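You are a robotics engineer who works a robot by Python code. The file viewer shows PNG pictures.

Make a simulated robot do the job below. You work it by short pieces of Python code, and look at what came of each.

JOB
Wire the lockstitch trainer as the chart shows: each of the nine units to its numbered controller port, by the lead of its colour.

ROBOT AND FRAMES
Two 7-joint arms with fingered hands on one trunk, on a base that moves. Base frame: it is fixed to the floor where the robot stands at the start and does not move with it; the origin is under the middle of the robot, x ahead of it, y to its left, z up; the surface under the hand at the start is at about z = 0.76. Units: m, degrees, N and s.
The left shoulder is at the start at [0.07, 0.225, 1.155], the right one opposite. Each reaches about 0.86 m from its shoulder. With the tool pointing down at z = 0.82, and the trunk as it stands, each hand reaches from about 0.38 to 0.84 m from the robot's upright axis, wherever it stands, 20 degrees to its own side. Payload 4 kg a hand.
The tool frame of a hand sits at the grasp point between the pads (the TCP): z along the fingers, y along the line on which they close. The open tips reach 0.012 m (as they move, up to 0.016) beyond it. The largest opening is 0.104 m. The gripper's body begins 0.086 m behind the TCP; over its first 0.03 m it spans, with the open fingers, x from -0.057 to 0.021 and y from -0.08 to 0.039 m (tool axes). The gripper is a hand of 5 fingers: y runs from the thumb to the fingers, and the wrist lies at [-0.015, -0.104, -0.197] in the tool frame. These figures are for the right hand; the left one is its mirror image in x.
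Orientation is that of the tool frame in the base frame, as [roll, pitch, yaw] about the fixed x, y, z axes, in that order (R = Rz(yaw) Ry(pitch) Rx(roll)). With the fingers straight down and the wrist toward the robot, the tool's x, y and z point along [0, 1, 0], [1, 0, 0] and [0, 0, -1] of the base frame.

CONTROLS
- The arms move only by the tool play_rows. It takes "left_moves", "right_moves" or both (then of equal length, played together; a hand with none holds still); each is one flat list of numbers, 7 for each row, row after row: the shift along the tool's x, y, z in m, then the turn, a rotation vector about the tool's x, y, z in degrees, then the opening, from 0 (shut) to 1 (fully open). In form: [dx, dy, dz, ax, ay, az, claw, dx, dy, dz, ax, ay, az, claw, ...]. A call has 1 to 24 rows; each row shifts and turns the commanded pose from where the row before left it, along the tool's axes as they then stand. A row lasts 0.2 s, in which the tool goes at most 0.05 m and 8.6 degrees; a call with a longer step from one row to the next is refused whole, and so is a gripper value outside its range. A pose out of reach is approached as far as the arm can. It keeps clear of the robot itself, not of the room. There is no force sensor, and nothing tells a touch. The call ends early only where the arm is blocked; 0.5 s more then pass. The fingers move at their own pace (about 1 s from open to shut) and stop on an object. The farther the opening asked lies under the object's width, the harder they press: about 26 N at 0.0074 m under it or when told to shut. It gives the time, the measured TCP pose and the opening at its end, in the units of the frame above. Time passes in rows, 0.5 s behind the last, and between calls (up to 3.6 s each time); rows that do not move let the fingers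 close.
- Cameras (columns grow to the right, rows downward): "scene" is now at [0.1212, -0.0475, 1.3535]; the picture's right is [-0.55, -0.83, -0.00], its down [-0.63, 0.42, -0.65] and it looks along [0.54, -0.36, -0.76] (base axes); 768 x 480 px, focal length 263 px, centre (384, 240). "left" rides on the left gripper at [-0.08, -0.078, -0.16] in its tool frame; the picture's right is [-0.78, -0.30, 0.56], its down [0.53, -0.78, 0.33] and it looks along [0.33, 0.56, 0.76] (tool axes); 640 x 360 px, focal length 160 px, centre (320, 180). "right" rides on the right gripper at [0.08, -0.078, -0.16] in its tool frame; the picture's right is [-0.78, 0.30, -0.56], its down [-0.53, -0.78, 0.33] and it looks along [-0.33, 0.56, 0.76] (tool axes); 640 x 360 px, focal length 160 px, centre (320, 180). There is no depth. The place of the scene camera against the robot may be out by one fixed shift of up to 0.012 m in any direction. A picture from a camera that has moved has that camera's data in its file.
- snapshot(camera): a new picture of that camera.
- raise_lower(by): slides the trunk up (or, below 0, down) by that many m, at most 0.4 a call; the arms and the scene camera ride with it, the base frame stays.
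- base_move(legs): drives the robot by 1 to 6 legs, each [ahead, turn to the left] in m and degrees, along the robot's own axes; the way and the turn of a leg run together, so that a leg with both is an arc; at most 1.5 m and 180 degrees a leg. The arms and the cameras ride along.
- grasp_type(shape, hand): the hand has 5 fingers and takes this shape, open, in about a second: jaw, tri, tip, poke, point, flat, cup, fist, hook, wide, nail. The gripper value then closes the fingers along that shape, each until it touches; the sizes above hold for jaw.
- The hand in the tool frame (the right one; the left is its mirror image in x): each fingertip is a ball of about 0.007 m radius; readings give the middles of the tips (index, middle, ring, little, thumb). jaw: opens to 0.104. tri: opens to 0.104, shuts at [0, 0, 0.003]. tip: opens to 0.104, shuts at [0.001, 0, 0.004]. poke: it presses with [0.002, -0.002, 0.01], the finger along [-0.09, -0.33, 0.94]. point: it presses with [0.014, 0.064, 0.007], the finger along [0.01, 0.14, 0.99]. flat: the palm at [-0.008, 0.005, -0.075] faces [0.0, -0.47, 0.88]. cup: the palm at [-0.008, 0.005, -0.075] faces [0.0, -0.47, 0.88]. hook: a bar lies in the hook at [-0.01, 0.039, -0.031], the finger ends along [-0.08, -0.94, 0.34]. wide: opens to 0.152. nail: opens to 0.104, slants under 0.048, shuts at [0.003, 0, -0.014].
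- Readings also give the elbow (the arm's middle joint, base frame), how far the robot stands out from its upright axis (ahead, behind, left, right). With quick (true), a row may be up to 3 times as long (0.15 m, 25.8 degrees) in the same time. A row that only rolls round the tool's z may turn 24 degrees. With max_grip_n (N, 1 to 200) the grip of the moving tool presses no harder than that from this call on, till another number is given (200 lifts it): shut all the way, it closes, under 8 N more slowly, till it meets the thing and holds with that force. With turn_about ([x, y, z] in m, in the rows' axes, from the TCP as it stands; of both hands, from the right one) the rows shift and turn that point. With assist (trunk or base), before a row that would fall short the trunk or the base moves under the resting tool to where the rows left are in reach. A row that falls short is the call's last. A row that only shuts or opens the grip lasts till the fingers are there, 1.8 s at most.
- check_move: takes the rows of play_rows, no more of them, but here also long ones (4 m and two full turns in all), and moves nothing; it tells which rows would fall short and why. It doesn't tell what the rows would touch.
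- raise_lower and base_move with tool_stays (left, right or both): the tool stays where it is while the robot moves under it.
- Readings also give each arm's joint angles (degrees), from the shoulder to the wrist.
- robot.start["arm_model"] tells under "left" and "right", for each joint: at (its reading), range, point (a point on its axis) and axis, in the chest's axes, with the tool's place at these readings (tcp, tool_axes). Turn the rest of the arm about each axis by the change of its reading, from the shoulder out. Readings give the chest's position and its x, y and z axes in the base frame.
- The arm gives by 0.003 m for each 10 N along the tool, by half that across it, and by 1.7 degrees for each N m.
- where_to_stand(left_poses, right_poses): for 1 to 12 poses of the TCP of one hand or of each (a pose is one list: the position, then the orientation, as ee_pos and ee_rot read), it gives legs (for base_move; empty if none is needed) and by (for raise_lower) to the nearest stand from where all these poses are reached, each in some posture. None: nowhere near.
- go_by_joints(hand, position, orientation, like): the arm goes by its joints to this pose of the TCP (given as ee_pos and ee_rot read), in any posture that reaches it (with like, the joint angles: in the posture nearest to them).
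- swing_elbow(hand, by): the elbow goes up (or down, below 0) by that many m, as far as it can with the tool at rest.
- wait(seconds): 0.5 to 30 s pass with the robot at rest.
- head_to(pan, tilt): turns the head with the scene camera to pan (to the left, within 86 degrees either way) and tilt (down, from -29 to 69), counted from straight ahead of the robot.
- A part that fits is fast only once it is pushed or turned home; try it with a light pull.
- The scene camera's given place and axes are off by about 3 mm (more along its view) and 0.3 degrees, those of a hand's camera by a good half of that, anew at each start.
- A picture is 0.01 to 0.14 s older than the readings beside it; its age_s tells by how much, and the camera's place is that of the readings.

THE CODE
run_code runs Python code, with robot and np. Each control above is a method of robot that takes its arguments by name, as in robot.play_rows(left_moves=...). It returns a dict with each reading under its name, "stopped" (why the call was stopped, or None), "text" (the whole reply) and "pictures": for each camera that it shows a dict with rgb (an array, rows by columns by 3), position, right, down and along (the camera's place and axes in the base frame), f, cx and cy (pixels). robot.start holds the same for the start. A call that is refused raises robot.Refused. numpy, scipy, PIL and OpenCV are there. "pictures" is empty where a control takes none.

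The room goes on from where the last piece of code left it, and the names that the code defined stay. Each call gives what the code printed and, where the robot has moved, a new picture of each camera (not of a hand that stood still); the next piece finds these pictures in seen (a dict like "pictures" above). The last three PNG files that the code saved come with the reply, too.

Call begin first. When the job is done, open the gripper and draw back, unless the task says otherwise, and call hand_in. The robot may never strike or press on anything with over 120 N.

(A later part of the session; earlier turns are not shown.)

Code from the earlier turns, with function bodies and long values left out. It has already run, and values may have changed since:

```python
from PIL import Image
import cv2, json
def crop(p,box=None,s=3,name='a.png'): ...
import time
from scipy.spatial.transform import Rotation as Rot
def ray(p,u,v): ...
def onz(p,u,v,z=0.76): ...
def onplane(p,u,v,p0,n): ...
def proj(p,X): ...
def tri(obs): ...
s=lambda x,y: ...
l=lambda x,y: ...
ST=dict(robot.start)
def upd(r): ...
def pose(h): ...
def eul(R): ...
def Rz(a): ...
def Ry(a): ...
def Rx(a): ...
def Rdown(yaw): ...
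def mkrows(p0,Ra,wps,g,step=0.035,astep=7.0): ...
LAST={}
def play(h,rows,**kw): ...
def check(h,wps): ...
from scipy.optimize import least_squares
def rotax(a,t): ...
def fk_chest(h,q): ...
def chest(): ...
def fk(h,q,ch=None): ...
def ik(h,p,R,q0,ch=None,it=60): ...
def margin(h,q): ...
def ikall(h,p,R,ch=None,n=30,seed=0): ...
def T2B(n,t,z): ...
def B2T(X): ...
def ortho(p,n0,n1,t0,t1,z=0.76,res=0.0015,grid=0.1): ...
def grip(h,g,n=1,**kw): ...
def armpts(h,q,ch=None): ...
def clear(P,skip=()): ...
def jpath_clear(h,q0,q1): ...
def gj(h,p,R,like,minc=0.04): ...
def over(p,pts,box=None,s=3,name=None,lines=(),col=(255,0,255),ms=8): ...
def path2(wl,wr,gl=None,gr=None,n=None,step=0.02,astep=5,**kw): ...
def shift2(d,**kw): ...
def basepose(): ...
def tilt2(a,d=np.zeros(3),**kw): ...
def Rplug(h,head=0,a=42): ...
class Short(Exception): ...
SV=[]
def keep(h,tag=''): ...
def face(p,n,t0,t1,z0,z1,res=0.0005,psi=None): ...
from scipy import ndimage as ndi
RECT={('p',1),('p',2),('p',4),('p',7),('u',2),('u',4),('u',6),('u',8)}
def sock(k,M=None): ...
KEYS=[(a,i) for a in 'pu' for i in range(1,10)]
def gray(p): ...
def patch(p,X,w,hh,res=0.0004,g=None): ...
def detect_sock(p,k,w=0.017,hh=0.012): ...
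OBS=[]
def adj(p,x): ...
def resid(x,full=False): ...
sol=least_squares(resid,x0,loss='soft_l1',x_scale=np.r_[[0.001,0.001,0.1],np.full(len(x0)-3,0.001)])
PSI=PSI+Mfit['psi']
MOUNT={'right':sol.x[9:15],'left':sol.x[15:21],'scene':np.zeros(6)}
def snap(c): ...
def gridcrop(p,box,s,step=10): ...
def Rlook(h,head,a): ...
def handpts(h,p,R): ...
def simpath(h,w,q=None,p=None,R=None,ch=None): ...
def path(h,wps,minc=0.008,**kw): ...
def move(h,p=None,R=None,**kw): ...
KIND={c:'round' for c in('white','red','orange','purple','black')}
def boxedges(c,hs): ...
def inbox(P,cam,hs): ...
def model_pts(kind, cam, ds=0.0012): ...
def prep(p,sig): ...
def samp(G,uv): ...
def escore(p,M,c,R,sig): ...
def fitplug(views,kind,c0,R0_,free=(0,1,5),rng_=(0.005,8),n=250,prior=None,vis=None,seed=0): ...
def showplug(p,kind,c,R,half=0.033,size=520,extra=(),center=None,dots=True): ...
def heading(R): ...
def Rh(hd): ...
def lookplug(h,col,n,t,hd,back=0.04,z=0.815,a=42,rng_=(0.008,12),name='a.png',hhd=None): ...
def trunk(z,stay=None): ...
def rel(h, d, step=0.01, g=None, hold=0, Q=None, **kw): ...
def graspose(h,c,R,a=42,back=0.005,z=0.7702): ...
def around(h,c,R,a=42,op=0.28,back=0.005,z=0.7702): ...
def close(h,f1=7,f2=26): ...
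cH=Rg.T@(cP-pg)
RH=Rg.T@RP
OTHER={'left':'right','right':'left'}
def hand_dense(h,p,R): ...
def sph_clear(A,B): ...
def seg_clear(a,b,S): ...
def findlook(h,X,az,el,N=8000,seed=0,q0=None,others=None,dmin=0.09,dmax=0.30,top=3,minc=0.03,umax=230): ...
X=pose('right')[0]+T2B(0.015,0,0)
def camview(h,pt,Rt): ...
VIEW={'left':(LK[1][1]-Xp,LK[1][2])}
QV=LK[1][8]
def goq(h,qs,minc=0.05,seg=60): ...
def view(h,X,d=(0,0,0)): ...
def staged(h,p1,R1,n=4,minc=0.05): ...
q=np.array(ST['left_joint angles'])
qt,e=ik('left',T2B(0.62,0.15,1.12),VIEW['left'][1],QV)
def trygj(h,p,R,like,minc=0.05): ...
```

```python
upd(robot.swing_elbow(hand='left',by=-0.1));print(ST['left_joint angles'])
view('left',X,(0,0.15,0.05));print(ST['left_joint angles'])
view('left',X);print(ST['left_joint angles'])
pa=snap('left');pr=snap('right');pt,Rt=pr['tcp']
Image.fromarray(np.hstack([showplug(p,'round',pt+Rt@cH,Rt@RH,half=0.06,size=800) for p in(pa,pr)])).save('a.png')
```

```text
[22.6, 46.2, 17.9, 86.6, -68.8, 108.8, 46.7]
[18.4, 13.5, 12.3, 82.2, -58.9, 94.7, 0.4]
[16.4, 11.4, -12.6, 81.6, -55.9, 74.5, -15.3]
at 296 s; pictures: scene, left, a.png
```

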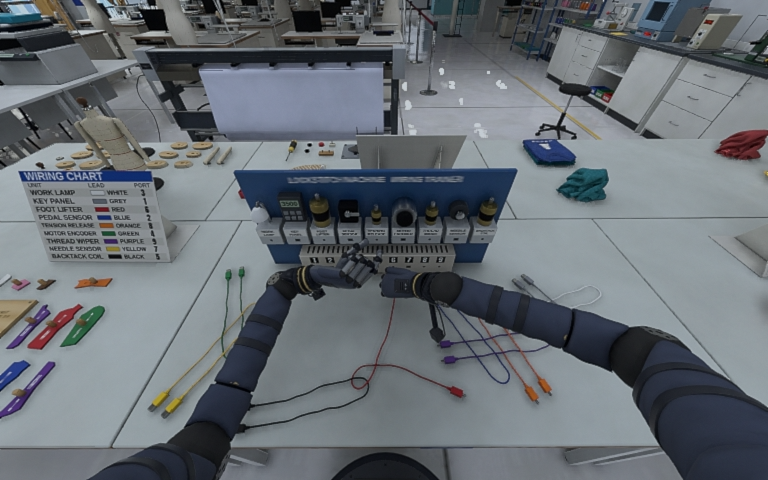

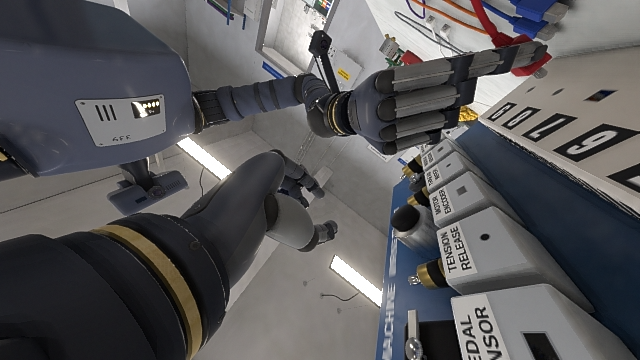

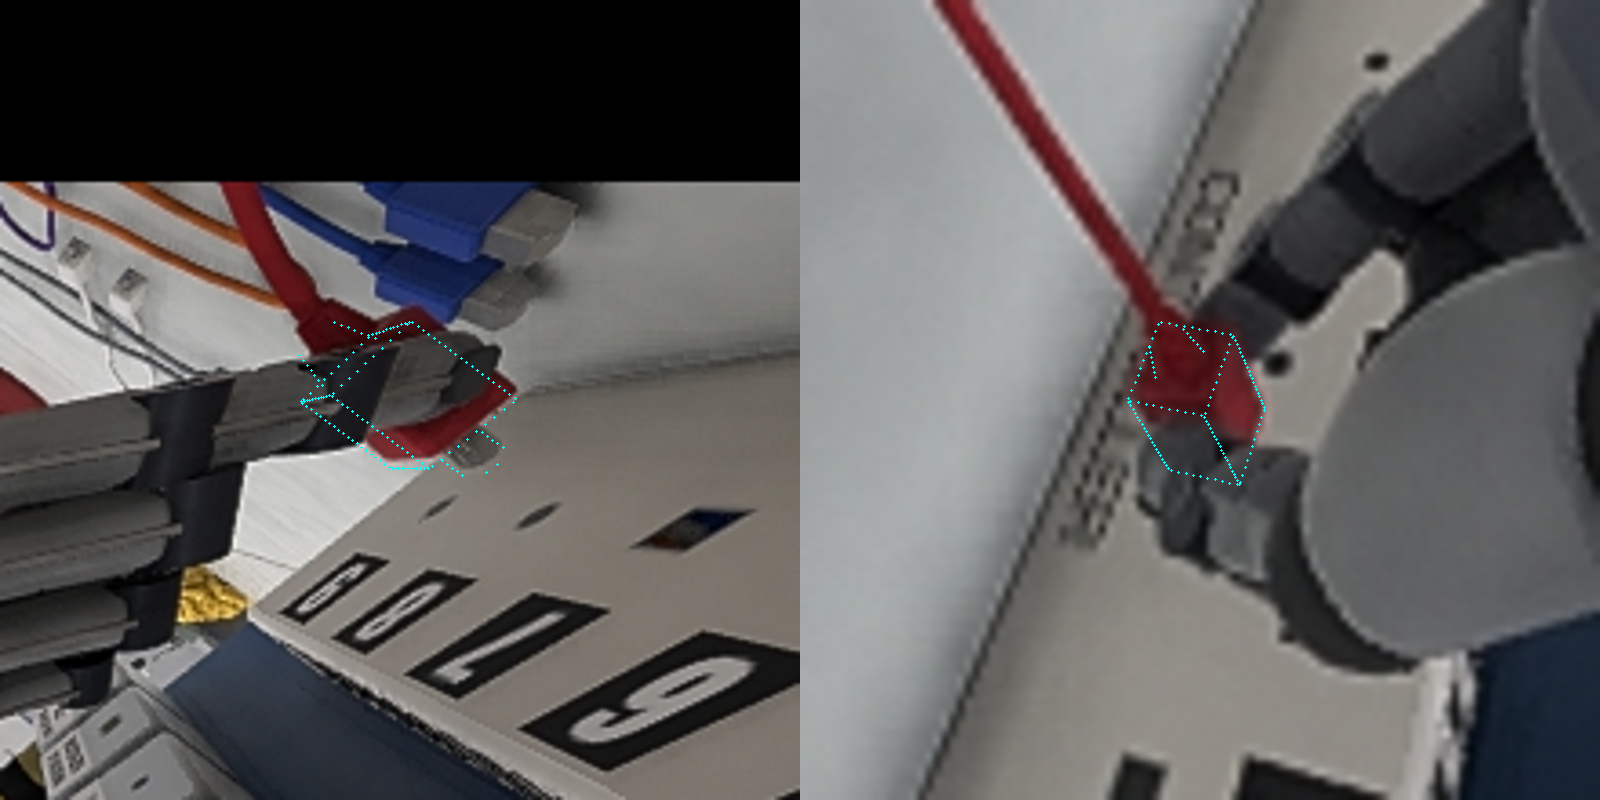

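```python
def virt(p,X,half=0.035,size=140):
    o=np.array(p['position']);al=X-o;D=np.linalg.norm(al);al=al/D;rt=np.cross(al,[0,0,1.]);rt/=np.linalg.norm(rt);dn=np.cross(al,rt)
    f=size/2/half*D;g=(np.arange(size)+0.5-size/2)/f;U,V=np.meshgrid(g,g)
    P=o+al+U[...,None]*rt+V[...,None]*dn;uv=proj(p,P).astype(np.float32)
    im=cv2.remap(p['rgb'],uv[...,0]-0.5,uv[...,1]-0.5,cv2.INTER_CUBIC)
    return dict(rgb=im,position=o,right=rt,down=dn,along=al,f=f,cx=size/2,cy=size/2)
def vshow(p,X,plugs=(),extra=(),half=0.035,size=560,col=(0,255,255)):
    v=virt(p,X,half,size);im=np.ascontiguousarray(v['rgb'])
    for kind,c,R in plugs:
        M=model_pts(kind,R.T@(v['position']-c))
        for x in proj(v,M[:,:3]@R.T+c): cv2.circle(im,(int(x[0]),int(x[1])),1,col,-1)
    for Y in extra:
        x=proj(v,Y);cv2.drawMarker(im,(int(x[0]),int(x[1])),(255,0,255),cv2.MARKER_CROSS,11,1)
    return im
c0=pt+Rt@cH;Rp0=Rt@RH
va=virt(pa,c0,0.035,100);vr=virt(pr,c0,0.035,70)
t0=time.time();c1,R1=fitplug([va,vr],'round',c0,Rp0,free=range(6),rng_=(0.004,12),n=600);print(time.time()-t0)
def angs(R):
    y,p_,r_=Rot.from_matrix(Rz(-PSI)@R).as_euler('ZYX',degrees=True);return np.round([y,p_,r_],1)
print('in tool',Rt.T@(c1-pt),'was',cH,'yaw,pitch(down+),roll',angs(R1))
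Image.fromarray(np.hstack([vshow(pa,c0,[('round',c1,R1)]),vshow(pr,c0,[('round',c1,R1)]),vshow(pa,c0+[0,0,0.04],half=0.1)])).save('a.png')
```

```text
1.6993827819824219
in tool [0.001  0.0009 0.0068] was [-0.0011 -0.0007  0.0076] yaw,pitch(down+),roll [-1.1 -1.8 -4.3]
at 296 s; pictures: a.png
```

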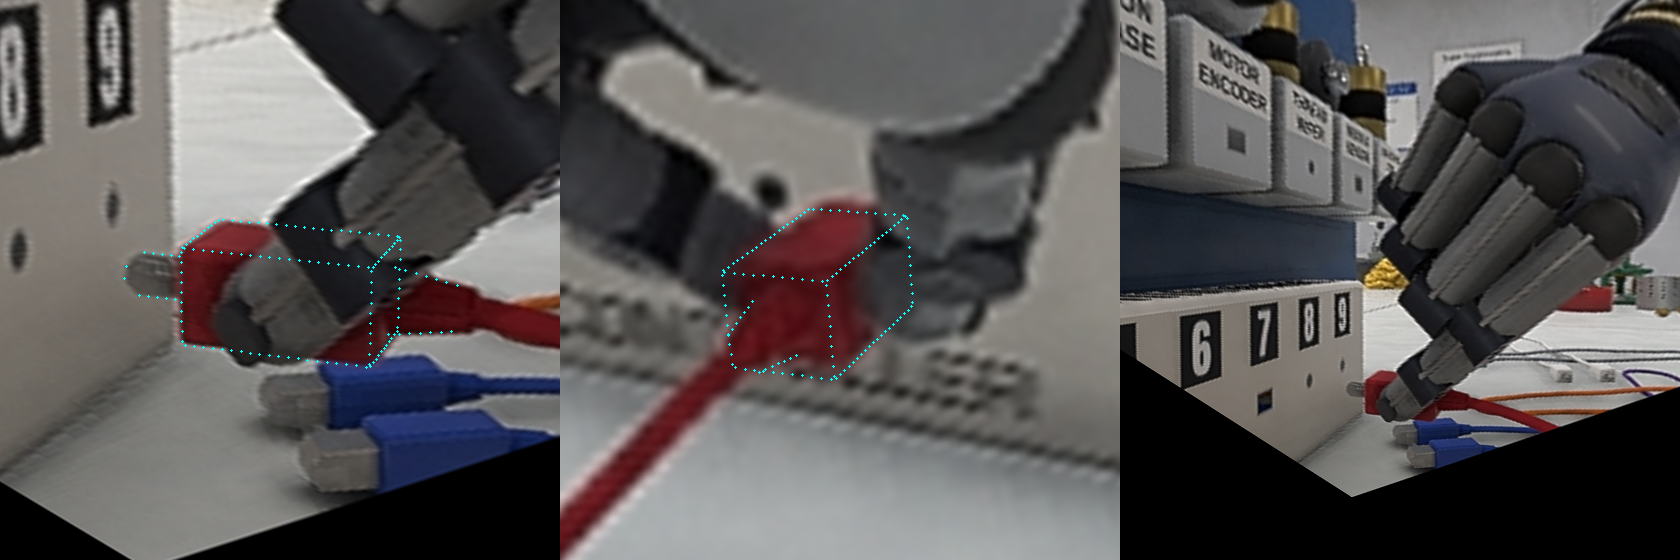

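```python
per=sol.x[21:].reshape(-1,6)
SVa=[adj(p,MOUNT[p['h']]+per[i]) for i,p in enumerate(SV)]
def avgpatch(keys,w,hh,res=0.0002):
    acc=[]
    for i,k,uv,A in OBS:
        if k in keys and np.linalg.norm(sock(k)-SVa[i]['position'])<0.31:
            im,P,ok=patch(SVa[i],sock(k),w,hh,res)
            if ok: acc.append(im/np.median(im[int(hh/res)-30:int(hh/res)+30]))
    print(len(acc));return np.median(acc,0)
ims=[avgpatch([k for k in KEYS if k[0]==a and (k in RECT)==r_],0.04,0.055) for a in 'pu' for r_ in(False,True)]
Image.fromarray(np.clip(np.hstack(ims)*170,0,255).astype(np.uint8)).save('a.png')
def edges1(v,res,c):
    g=np.gradient(ndi.gaussian_filter1d(v,1.5));a=np.abs(g);out=[]
    for i in range(2,len(v)-2):
        if a[i]>a[i-1] and a[i]>=a[i+1] and a[i]>0.015:
            d=0.5*(a[i-1]-a[i+1])/(a[i-1]-2*a[i]+a[i+1]);out.append((round((c-i-d)*res*1000,2),round(g[i],2)))
    return [(float(a),round(float(b),2)) for a,b in out]
for im in ims:
    print('sock h',edges1(im[272:279].mean(0),0.0002,200));print('sock v',edges1(im[:,197:204].mean(1),0.0002,275))
    print('lab h',edges1(im[100:130].mean(0),0.0002,200));print('lab v',edges1(im[:,145:152].mean(1),0.0002,275))
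```

```text
17
13
13
16
sock h [(3.5399999618530273, -0.06), (-3.240000009536743, 0.07)]
sock v [(47.59000015258789, -0.06), (44.65999984741211, 0.02), (35.22999954223633, 0.06), (31.940000534057617, -0.08), (26.149999618530273, 0.07), (22.170000076293945, -0.1), (19.15999984741211, 0.08), (3.2200000286102295, -0.06), (-3.319999933242798, 0.06), (-42.90999984741211, 0.02)]
lab h [(35.119998931884766, 0.08), (13.029999732971191, -0.07), (6.480000019073486, 0.05), (-1.0700000524520874, 0.05), (-5.130000114440918, -0.08), (-12.75, 0.08), (-34.970001220703125, -0.07)]
lab v [(46.91999816894531, -0.08), (19.25, 0.08), (-42.95000076293945, 0.02)]
sock h [(6.559999942779541, -0.07), (-6.360000133514404, 0.07)]
sock v [(46.720001220703125, -0.08), (43.900001525878906, 0.11), (40.02000045776367, -0.08), (37.93000030517578, 0.02), (34.91999816894531, 0.02), (32.5, 0.04), (28.8799991607666, -0.02), (26.770000457763672, -0.02), (22.06999969482422, -0.08), (19.149999618530273, 0.09), (4.730000019073486, -0.06), (-4.769999980926514, 0.06), (-42.5099983215332, 0.02)]
lab h [(35.119998931884766, 0.09), (12.899999618530273, -0.08), (3.240000009536743, 0.05), (0.9700000286102295, 0.05), (0.09000000357627869, 0.04), (-2.4800000190734863, -0.03), (-4.329999923706055, -0.08), (-12.9399995803833, 0.08), (-34.9900016784668, -0.08)]
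lab v [(54.459999084472656, 0.02), (46.7400016784668, -0.08), (19.219999313354492, 0.08), (-42.95000076293945, 0.02)]
sock h [(31.790000915527344, 0.07), (3.0199999809265137, -0.07), (-3.3499999046325684, 0.07), (-31.84000015258789, -0.07)]
sock v [(45.779998779296875, 0.02), (43.5, 0.05), (38.88999938964844, 0.02), (36.459999084472656, -0.06), (32.349998474121094, 0.03), (31.1299991607666, -0.02), (29.0, 0.06), (25.079999923706055, -0.08), (20.31999969482422, 0.03), (19.030000686645508, -0.03), (17.600000381469727, 0.05), (14.9399995803833, -0.03), (3.1500000953674316, -0.06), (-3.200000047683716, 0.07), (-16.600000381469727, -0.06), (-30.049999237060547, 0.03), (-45.09000015258789, 0.02), (-49.290000915527344, 0.02)]
lab h [(32.2599983215332, 0.06), (30.950000762939453, 0.03), (29.979999542236328, 0.04), (28.989999771118164, 0.03), (20.889999389648438, -0.06), (19.149999618530273, 0.06), (16.229999542236328, -0.06), (14.229999542236328, -0.02), (12.239999771118164, 0.03), (9.25, -0.03), (3.240000009536743, 0.02), (0.28999999165534973, -0.02), (-3.5399999618530273, 0.03), (-5.289999961853027, -0.04), (-6.860000133514404, 0.02), (-9.119999885559082, 0.02), (-10.350000381469727, -0.02), (-11.880000114440918, 0.02), (-14.880000114440918, 0.03), (-15.850000381469727, -0.03), (-18.5, -0.02), (-21.309999465942383, 0.03), (-29.020000457763672, -0.03), (-31.540000915527344, -0.05)]
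lab v [(49.650001525878906, 0.02), (45.459999084472656, 0.04), (42.5, 0.03), (38.65999984741211, 0.02), (36.470001220703125, -0.06), (34.7599983215332, 0.02), (33.31999969482422, -0.03), (31.440000534057617, 0.05), (30.350000381469727, -0.02), (29.010000228881836, 0.06), (24.940000534057617, -0.06), (17.670000076293945, 0.07), (14.829999923706055, -0.03), (-16.770000457763672, -0.06), (-29.979999542236328, 0.03), (-31.43000030517578, 0.02), (-54.400001525878906, 0.03)]
sock h [(38.34000015258789, -0.02), (31.59000015258789, 0.05), (6.659999847412109, -0.07), (-6.460000038146973, 0.08), (-31.780000686645508, -0.06)]
sock v [(53.08000183105469, 0.02), (44.209999084472656, 0.02), (42.029998779296875, 0.05), (38.83000183105469, 0.03), (36.529998779296875, -0.07), (34.790000915527344, 0.04), (33.400001525878906, -0.02), (29.260000228881836, 0.07), (25.049999237060547, -0.06), (21.639999389648438, 0.08), (19.920000076293945, -0.05), (17.979999542236328, 0.05), (14.770000457763672, -0.04), (4.460000038146973, -0.06), (-4.639999866485596, 0.07), (-16.450000762939453, -0.06), (-30.549999237060547, 0.03), (-35.040000915527344, -0.02), (-38.0099983215332, 0.03), (-40.06999969482422, -0.02), (-41.310001373291016, -0.02), (-47.119998931884766, -0.02), (-52.650001525878906, 0.04)]
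lab h [(31.639999389648438, 0.07), (29.3700008392334, 0.03), (19.0, -0.03), (17.6200008392334, -0.04), (15.789999961853027, 0.03), (10.34000015258789, -0.02), (8.619999885559082, 0.04), (6.579999923706055, -0.02), (1.899999976158142, 0.03), (-0.029999999329447746, -0.02), (-2.0399999618530273, 0.04), (-3.5399999618530273, -0.02), (-4.650000095367432, -0.02), (-9.40999984741211, 0.03), (-11.289999961853027, -0.03), (-13.229999542236328, 0.05), (-14.40999984741211, -0.02), (-16.450000762939453, 0.03), (-18.309999465942383, 0.03), (-29.139999389648438, -0.03), (-31.290000915527344, -0.05)]
lab v [(53.7599983215332, 0.02), (42.970001220703125, 0.05), (38.970001220703125, 0.03), (36.38999938964844, -0.07), (34.31999969482422, -0.02), (32.380001068115234, 0.02), (29.170000076293945, 0.06), (25.1299991607666, -0.06), (23.889999389648438, 0.02), (22.100000381469727, -0.04), (20.719999313354492, 0.07), (19.450000762939453, -0.05), (17.389999389648438, 0.06), (14.869999885559082, -0.03), (-16.68000030517578, -0.06), (-30.790000915527344, 0.03), (-45.34000015258789, 0.02)]
at 296 s; pictures: a.png
```

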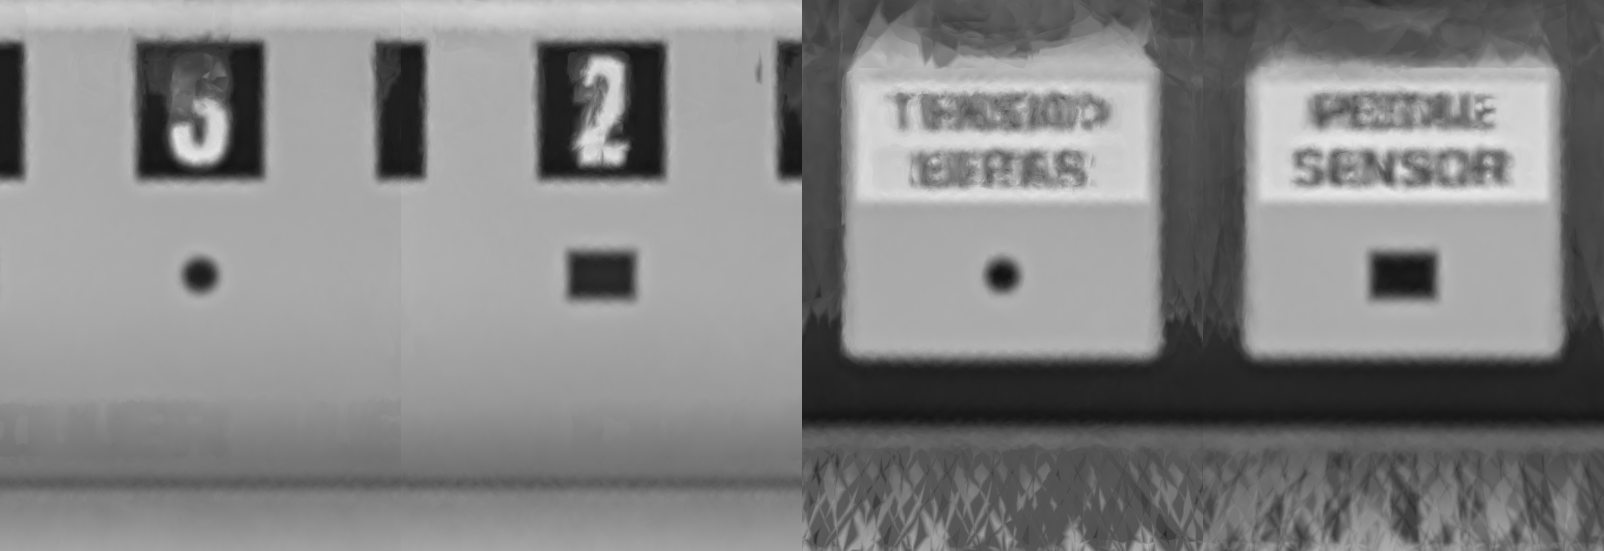

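```python
def mkfeat():
    F=[]
    def rect(k,hw,z0,z1,ds=0.002,sides='lrtb',sg=1):
        c=sock(k)
        for z in np.arange(z0+0.002,z1-0.0015,ds):
            if 'l' in sides:F.append(np.r_[c+T2B(0,hw,z),sg*T2B(0,1,0)])
            if 'r' in sides:F.append(np.r_[c+T2B(0,-hw,z),sg*T2B(0,-1,0)])
        for t in np.arange(-hw+0.002,hw-0.0015,ds):
            if 't' in sides:F.append(np.r_[c+T2B(0,t,z1),sg*T2B(0,0,1)])
            if 'b' in sides:F.append(np.r_[c+T2B(0,t,z0),sg*T2B(0,0,-1)])
    for k in KEYS:
        if k in RECT: rect(k,0.0065,-0.00465,0.00465,0.0012)
        else:
            for a in np.arange(0,6.28,0.393): m=T2B(0,np.cos(a),np.sin(a));F.append(np.r_[sock(k)+0.0033*m,m])
        if k[0]=='p': rect(k,0.0129,0.0192,0.0468)
        else: rect(k,0.027,0.0148,0.04,0.003,'b',-1)
    return np.array(F)
FEAT=mkfeat()
def register(p,X,verbose=False,rad=0.16):
    F=FEAT[np.linalg.norm(FEAT[:,:3]-X,axis=1)<rad]
    G=ndi.gaussian_filter(gray(p),0.5)[...,None];x=np.zeros(6);q=p;H_,W_=G.shape[:2]
    for it,span in enumerate((3.0,1.6,1.2)):
        z=(F[:,:3]-q['position'])@q['along'];uv=proj(q,F[:,:3]);tg=np.cross(F[:,3:],T2B(1,0,0))
        d=proj(q,F[:,:3]+0.0005*tg)-uv;d/=np.linalg.norm(d,axis=1)[:,None];nrm=np.c_[d[:,1],-d[:,0]];m=proj(q,F[:,:3]+0.0005*F[:,3:])-uv;mm=(m*nrm).sum(1);nrm*=np.sign(mm)[:,None]
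        ok=(z>0.03)&(uv[:,0]>5)&(uv[:,0]<W_-5)&(uv[:,1]>5)&(uv[:,1]<H_-5)&(np.abs(mm)>0.18)
        Fk,uv,nrm=F[ok],uv[ok],nrm[ok];ss=np.arange(-span,span+0.01,0.1)
        I=lambda s_:samp(G,(uv[:,None]+nrm[:,None]*s_[None,:,None]).reshape(-1,2)).reshape(len(uv),-1)
        g=I(ss+0.6)-I(ss-0.6);j=g.argmax(1);gm=g.max(1);good=(gm>12)&(j>1)&(j<len(ss)-2)
        w=np.clip(g-0.7*gm[:,None],0,None)*(np.abs(ss[None]-ss[j][:,None])<1.2);off=(w*ss).sum(1)/np.maximum(w.sum(1),1e-9)
        tgt=(uv+nrm*off[:,None])[good];Fk,nrm=Fk[good],nrm[good]
        if len(Fk)<15: print('register: few features');return p
        pr_=np.array([0.001]*3+[0.002]*3)
        def f(y):
            r=((proj(adj(p,y*pr_),Fk[:,:3])-tgt)*nrm).sum(1)/(0.6 if it==0 else 0.3);return np.r_[np.sign(r)*np.sqrt(np.log1p(r*r))*0.6,y]
        x=least_squares(f,x,diff_step=None,x_scale=1.0).x;q=adj(p,x*pr_)
    r=((proj(q,Fk[:,:3])-tgt)*nrm).sum(1)
    if verbose: print('reg n',len(Fk),'med|r| %.2f'%np.median(np.abs(r)),'shift mm',np.round(x[:3],1),'rot',np.round(x[3:],1))
    return q
TIP={'round':0.0243/2+0.0102,'rect':0.013+0.012}
HOLD={}
def setheld(h,col,c,R,tcp=None):
    pt,Rt=tcp or pose(h);HOLD[h]=(col,Rt.T@(c-pt),Rt.T@R)
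def held(h):
    pt,Rt=pose(h);col,cH,RH=HOLD[h];return pt+Rt@cH,Rt@RH
def measure(h,k,rng_=(0.003,7),name='a.png',n=400,verbose=True,update=True):
    o=OTHER[h];col=HOLD[h][0];kind=KIND[col];S_=sock(k)
    pa=register(snap(o),S_,verbose);pr=register(snap(h),S_,verbose);c0,Rp=held(h)
    c,R=fitplug([virt(pa,c0,0.035,100),virt(pr,c0,0.035,70)],kind,c0,Rp,free=range(6),rng_=rng_,n=n,prior=8)
    if update: setheld(h,col,c,R)
    tip=c+R[:,0]*TIP[kind];e=B2T(tip-S_)
    print(col,k,'tip-socket mm (n,t,z)',np.round(e*1000,2),'yaw,pitch,roll',angs(R),'in tool',np.round(pose(h)[1].T@(c-pose(h)[0])*1000,1))
    LAST['m']=(pa,pr,c,R)
    if name: Image.fromarray(np.hstack([vshow(pa,c+R[:,0]*0.008,[(kind,c,R)],[S_]),vshow(pr,c+R[:,0]*0.008,[(kind,c,R)],[S_])])).save(name)
    return e,c,R
def plugto(h,k,gap,R=None,**kw):
    col,cH,RH=HOLD[h];Rp=Rh(0) if R is None else R;c=sock(k)-T2B(gap+TIP[KIND[col]],0,0);Rt=Rp@RH.T
    return move(h,c-Rt@cH,Rt,**kw)
setheld('right','red',c1,R1)
k=('p',6)
plugto('right',k,0.008,step=0.015,minc=0.002)
view('left',sock(k)+T2B(-0.013,0,0))
e,c,R=measure('right',k)
```

```text
reg n 330 med|r| 0.12 shift mm [ 0.3 -0.2 -0.6] rot [-0.2 -1.3 -0.3]
reg n 238 med|r| 0.12 shift mm [ 0.1  0.8 -0.1] rot [-0.8 -0.4 -0.1]
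red ('p', 6) tip-socket mm (n,t,z) [-8.19 -1.35  1.1 ] yaw,pitch,roll [0.8 0.1 0.5] in tool [ 1.7 -1.3  6.9]
at 298 s; pictures: scene, right, left, a.png
```

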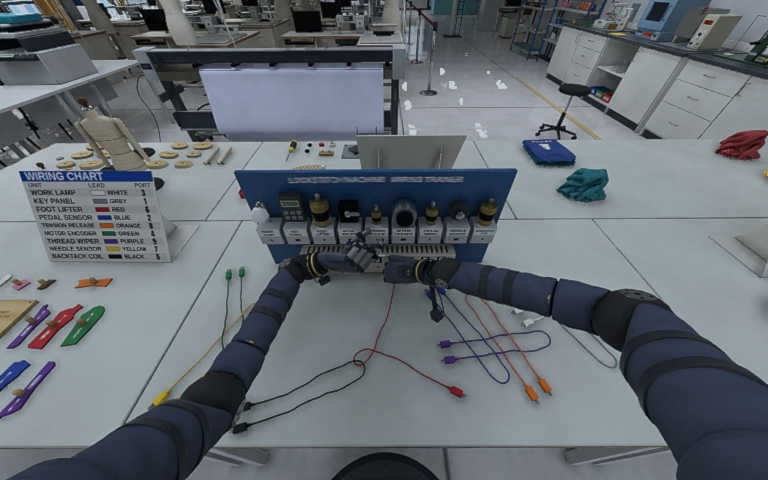

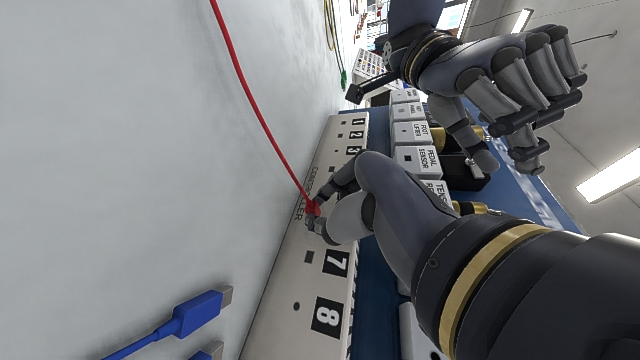

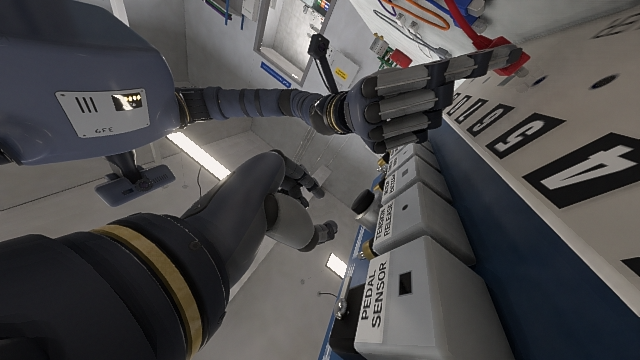

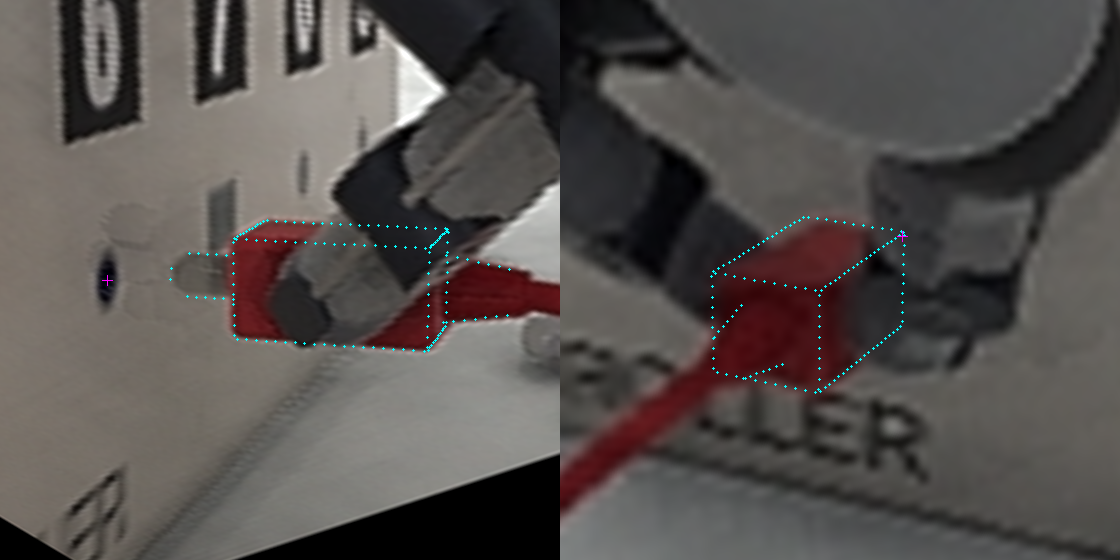

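```python
rel('right',T2B(0.006,-e[1],-e[2]),step=0.003)
e,c,R=measure('right',k,name='a.png')
rel('right',T2B(0.0,-e[1],-e[2]),step=0.003)
e,c,R=measure('right',k,name=None)
rel('right',T2B(-e[0]+0.003,-0.7*e[1],-0.7*e[2]),step=0.0015)
e,c,R=measure('right',k,name='b.png')
```

```text
reg n 288 med|r| 0.12 shift mm [ 0.3 -0.3 -0.6] rot [-0.5 -1.1 -0.1]
reg n 240 med|r| 0.11 shift mm [-0.5 -0.4 -0.5] rot [-0.2 -0.2  0.1]
red ('p', 6) tip-socket mm (n,t,z) [-1.67 -1.29 -0.35] yaw,pitch,roll [-2.1  0.6 -1.1] in tool [ 0.3 -1.4  6. ]
reg n 288 med|r| 0.12 shift mm [ 0.3 -0.3 -0.7] rot [-0.4 -1.1 -0.2]
reg n 240 med|r| 0.10 shift mm [-0.3  0.7 -0.9] rot [-0.5  0.   0.1]
red ('p', 6) tip-socket mm (n,t,z) [-2.29  0.02 -0.37] yaw,pitch,roll [-1.7  0.2 -0.1] in tool [-0.  -1.8  6.8]
reg n 271 med|r| 0.12 shift mm [ 0.4 -0.2 -0.7] rot [-0.4 -1.4 -0. ]
reg n 250 med|r| 0.10 shift mm [ 0.  -0.4 -1.1] rot [-0.1 -0.6 -0.6]
red ('p', 6) tip-socket mm (n,t,z) [ 1.93 -0.62 -0.05] yaw,pitch,roll [-2.5 -0.5 -0.9] in tool [ 0.3 -1.9  6.2]
at 301 s; pictures: scene, right, a.png, b.png
```

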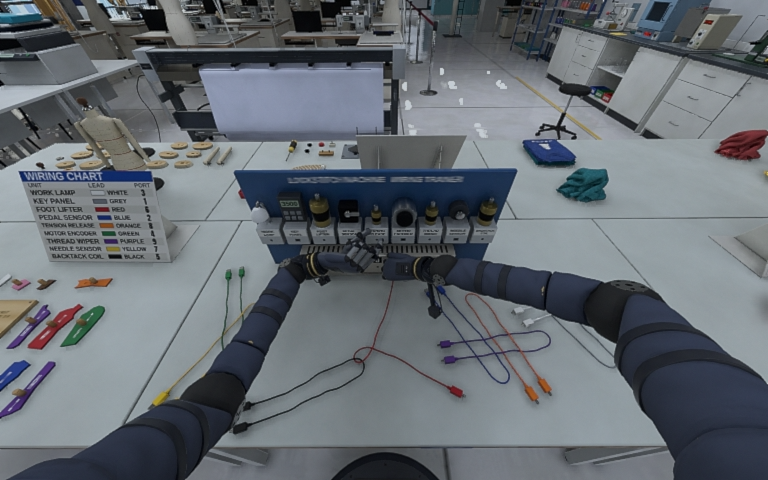

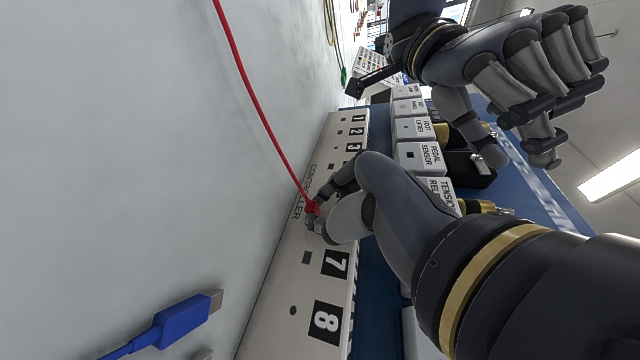

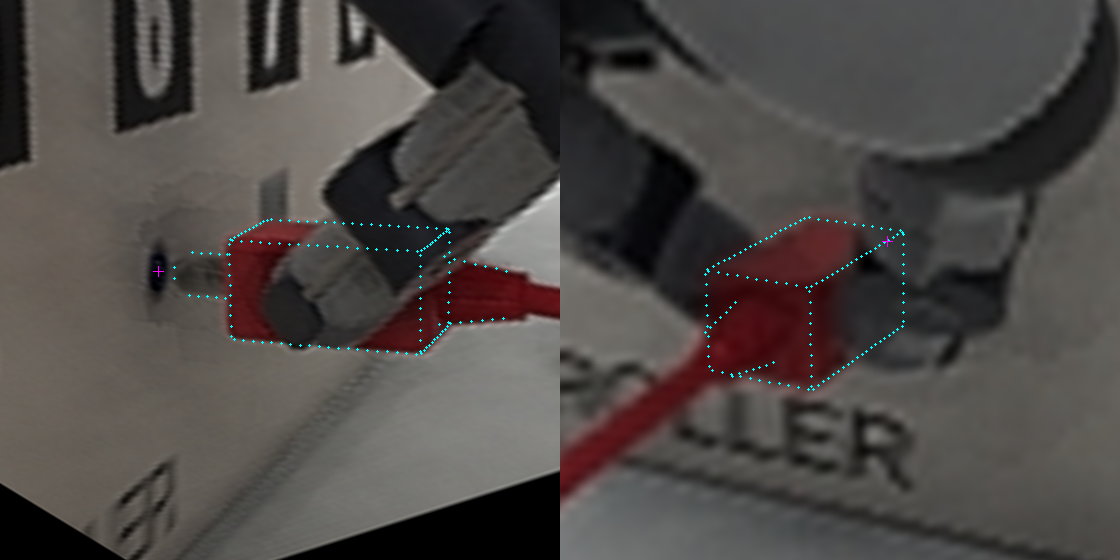

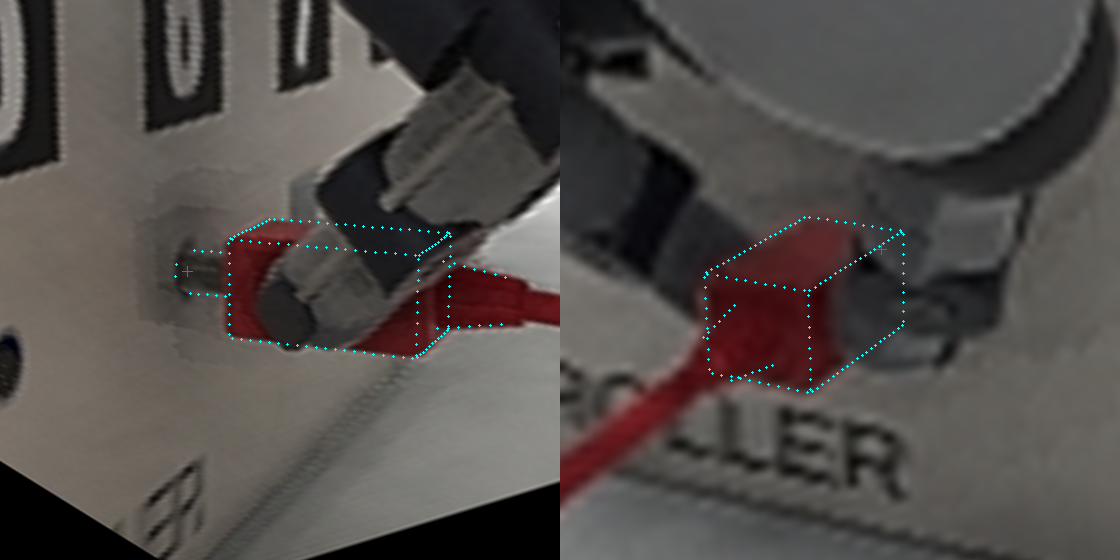

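```python
for i in range(3):
    rel('right',T2B(0.0035,0,0),step=0.0015)
    e,c,R=measure('right',k,name='a.png',verbose=False);print(B2T(pose('right')[0]),ST['right_fingertips'][0],ST['right_fingertips'][4])
```

```text
red ('p', 6) tip-socket mm (n,t,z) [ 2.95 -1.38  0.3 ] yaw,pitch,roll [-5.1 -1.6 -1.7] in tool [ 2.3 -3.2  6.2]
[ 0.7666 -0.1995  0.8111] [0.0009, 0.0105, 0.0051] [0.0012, -0.0127, 0.0022]
red ('p', 6) tip-socket mm (n,t,z) [4.9  0.33 0.  ] yaw,pitch,roll [-3.6 -1.7  0.9] in tool [ 1.9 -1.8  6. ]
[ 0.7683 -0.1997  0.8103] [0.0009, 0.0105, 0.0051] [0.0023, -0.0133, 0.0019]
red ('p', 6) tip-socket mm (n,t,z) [ 5.52 -0.56 -0.36] yaw,pitch,roll [-5.7 -1.1  1.9] in tool [ 2.4 -2.4  5.5]
[ 0.7697 -0.1992  0.8101] [0.001, 0.01, 0.0046] [0.0023, -0.0133, 0.0019]
at 304 s; pictures: scene, right, a.png
```

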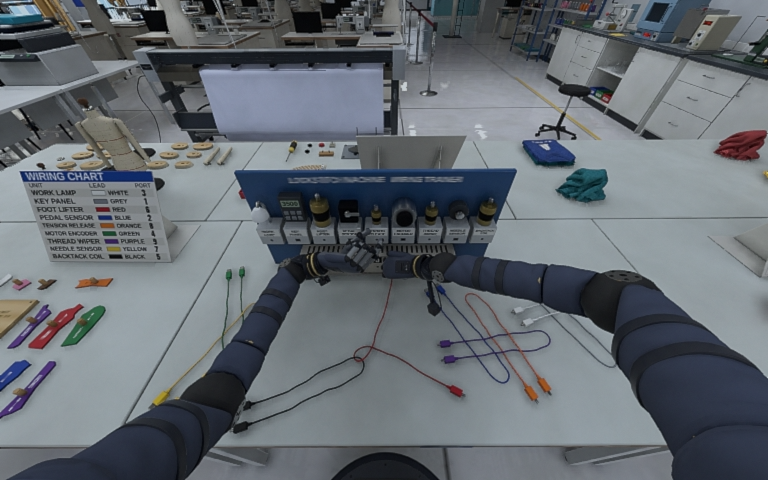

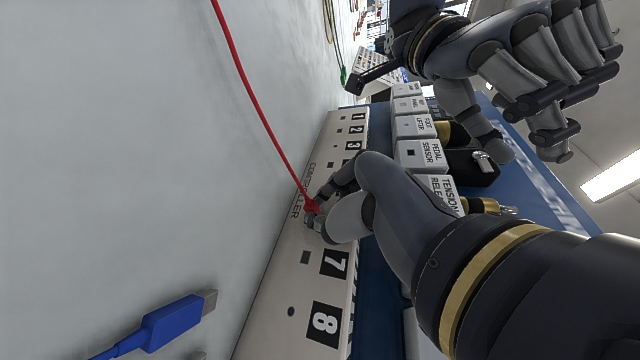

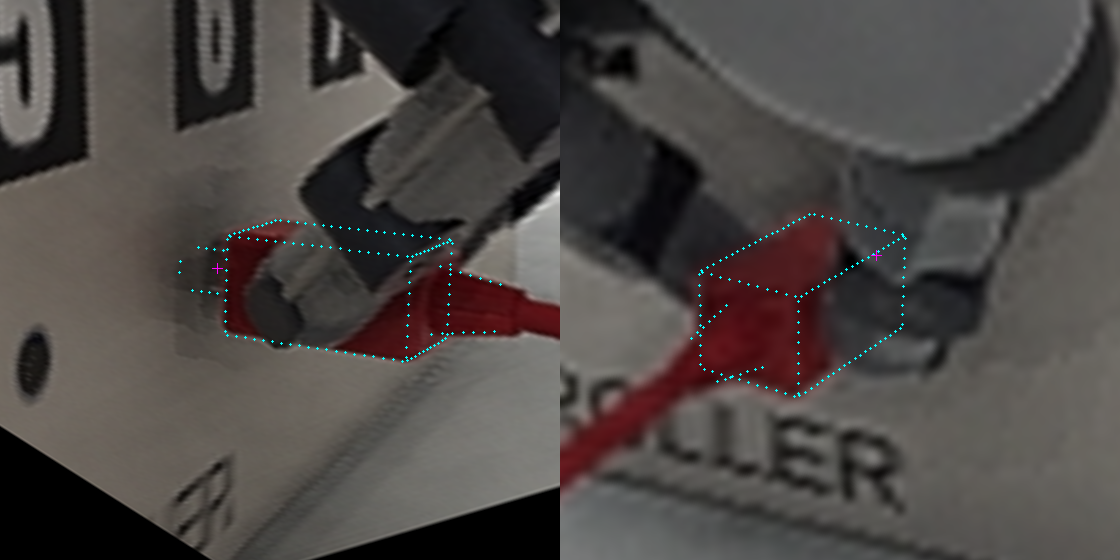

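```python
def hang(h): return angs(pose(h)[1]@Rplug(h).T@Rh(0))
print('hand angles loaded',hang('right'))
rel('right',T2B(-0.006,0,0),step=0.002)
e,c,R=measure('right',k,name='a.png',verbose=False);print(B2T(pose('right')[0]),hang('right'),ST['right_fingertips'][0],ST['right_fingertips'][4])
```

```text
hand angles loaded [1.3 2.  4.4]
red ('p', 6) tip-socket mm (n,t,z) [ 5.67 -0.78 -0.07] yaw,pitch,roll [-5.7 -1.3  1.5] in tool [ 0.9 -2.3  6.7]
[ 0.7679 -0.1995  0.8103] [1.2 1.7 4.4] [0.0005, 0.0106, 0.0048] [0.0003, -0.0131, 0.0019]
at 304 s; pictures: scene, a.png
```

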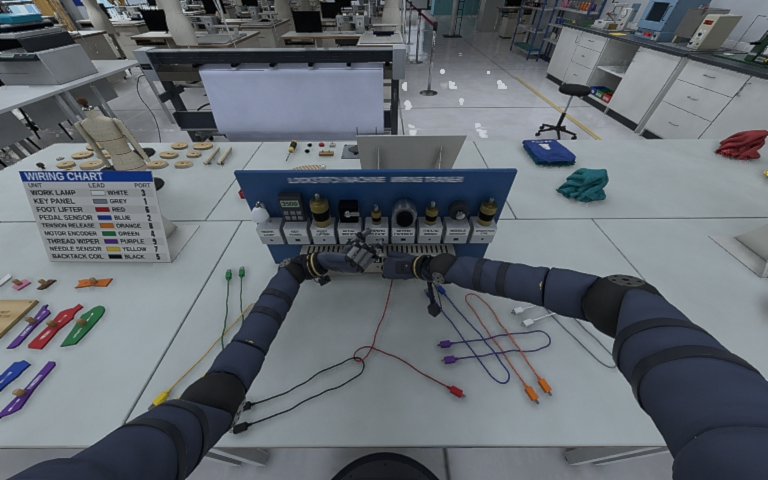

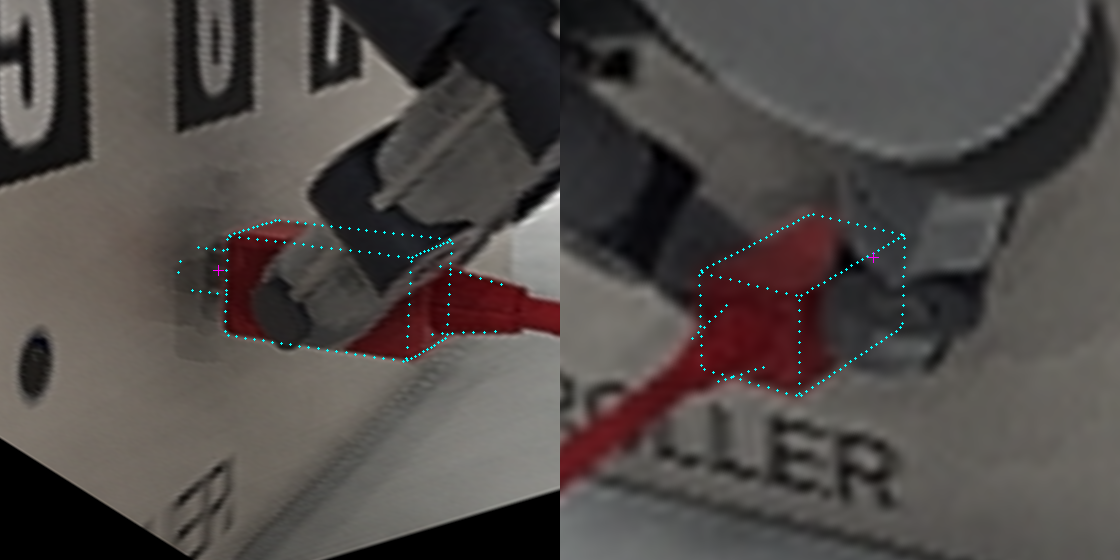

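```python
rel('right',T2B(0,-0.0018,-0.0004),step=0.001,Q=Rz(2))
e,c,R=measure('right',k,name=None,verbose=False);print(B2T(pose('right')[0]),hang('right'))
for i in range(3):
    rel('right',T2B(0.003,0,0),step=0.0015)
    e,c,R=measure('right',k,name='a.png',verbose=False);print(B2T(pose('right')[0]),ST['right_fingertips'][0],ST['right_fingertips'][4])
```

```text
red ('p', 6) tip-socket mm (n,t,z) [ 5.72 -1.16 -0.28] yaw,pitch,roll [-3.4 -2.1  1.2] in tool [ 0.6 -2.5  5.8]
[ 0.7681 -0.2007  0.8089] [3.2 1.8 4.1]
red ('p', 6) tip-socket mm (n,t,z) [ 5.52 -0.69  0.07] yaw,pitch,roll [-1.8 -3.5  0.2] in tool [ 0.9 -2.4  5.3]
[ 0.7684 -0.2009  0.8085] [0.0002, 0.0104, 0.0043] [0.0003, -0.0131, 0.0019]
red ('p', 6) tip-socket mm (n,t,z) [ 5.63 -1.02  0.19] yaw,pitch,roll [-2.2 -3.9  0.2] in tool [ 1.  -1.4  6.4]
[ 0.768  -0.2022  0.8093] [0.0002, 0.0104, 0.0043] [0.0003, -0.0131, 0.0019]
red ('p', 6) tip-socket mm (n,t,z) [9.4  0.17 0.62] yaw,pitch,roll [-0.3 -2.8 -0.7] in tool [ 1.  -2.5  6. ]
[ 0.772  -0.2006  0.8099] [0.0002, 0.0104, 0.0043] [0.0003, -0.0131, 0.0019]
at 307 s; pictures: scene, right, a.png
```

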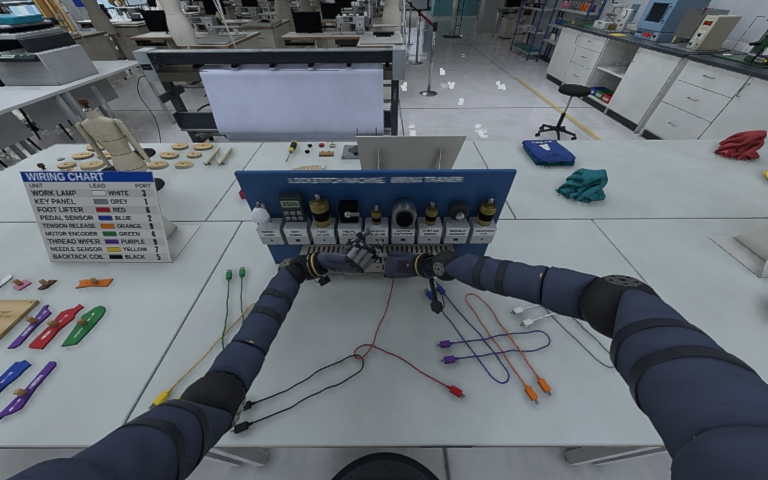

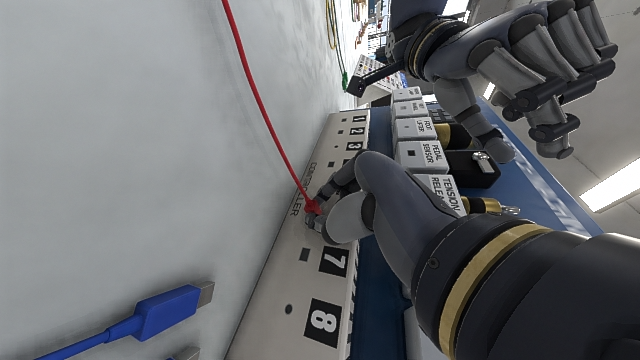

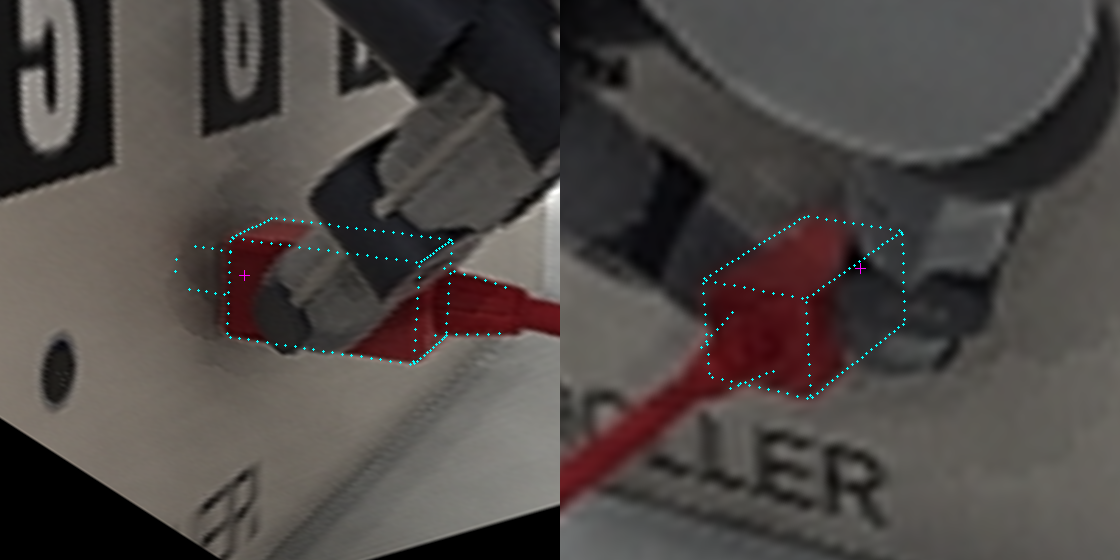

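```python
rel('right',T2B(0.002,0,0),step=0.0015)
e,c,R=measure('right',k,name=None,verbose=False);print(B2T(pose('right')[0]))
rel('right',T2B(-0.007,0,0),step=0.002)
e,c,R=measure('right',k,name=None,verbose=False);print(B2T(pose('right')[0]))
rel('right',T2B(-0.002,0,0),step=0.002)
e,c,R=measure('right',k,name=None,verbose=False);print(B2T(pose('right')[0]))
rel('right',T2B(0.001,0,0),step=0.002)
grip('right',0.24,n=2)
print(B2T(pose('right')[0]))
rel('right',T2B(-0.012,0,0.02),step=0.008)
rel('right',T2B(-0.03,0,0.02),step=0.015)
pa=register(snap('left'),sock(k));pr=register(snap('right'),sock(k))
c0=sock(k)-T2B(0.0125,0,0)
c,R=fitplug([virt(pa,c0,0.035,100),virt(pr,c0,0.035,70)],'round',c0,Rh(0),free=range(6),rng_=(0.003,6),n=300)
print('seated',B2T(c-sock(k))*1000,angs(R))
Image.fromarray(np.hstack([vshow(pa,c0),vshow(pa,c0,[('round',c,R)]),vshow(pr,c0,[('round',c,R)])])).save('a.png')
```

```text
red ('p', 6) tip-socket mm (n,t,z) [9.55 1.15 0.71] yaw,pitch,roll [ 1.1 -1.9  0.3] in tool [ 1.2 -2.1  5.7]
[ 0.7725 -0.2005  0.8103]
red ('p', 6) tip-socket mm (n,t,z) [9.56 0.17 0.62] yaw,pitch,roll [-0.1 -1.3 -0.9] in tool [ 1.3 -1.8  6.4]
[ 0.7721 -0.2014  0.8109]
red ('p', 6) tip-socket mm (n,t,z) [9.13 1.42 0.67] yaw,pitch,roll [ 2.3 -1.3 -1.2] in tool [ 1.2 -1.2  6. ]
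[ 0.7719 -0.2016  0.8106]
[ 0.773  -0.2032  0.8089]
seated [-13.3177  -0.8676  -0.5279] [ 1.5 -2.  -5.4]
at 314 s; pictures: scene, right, a.png
```

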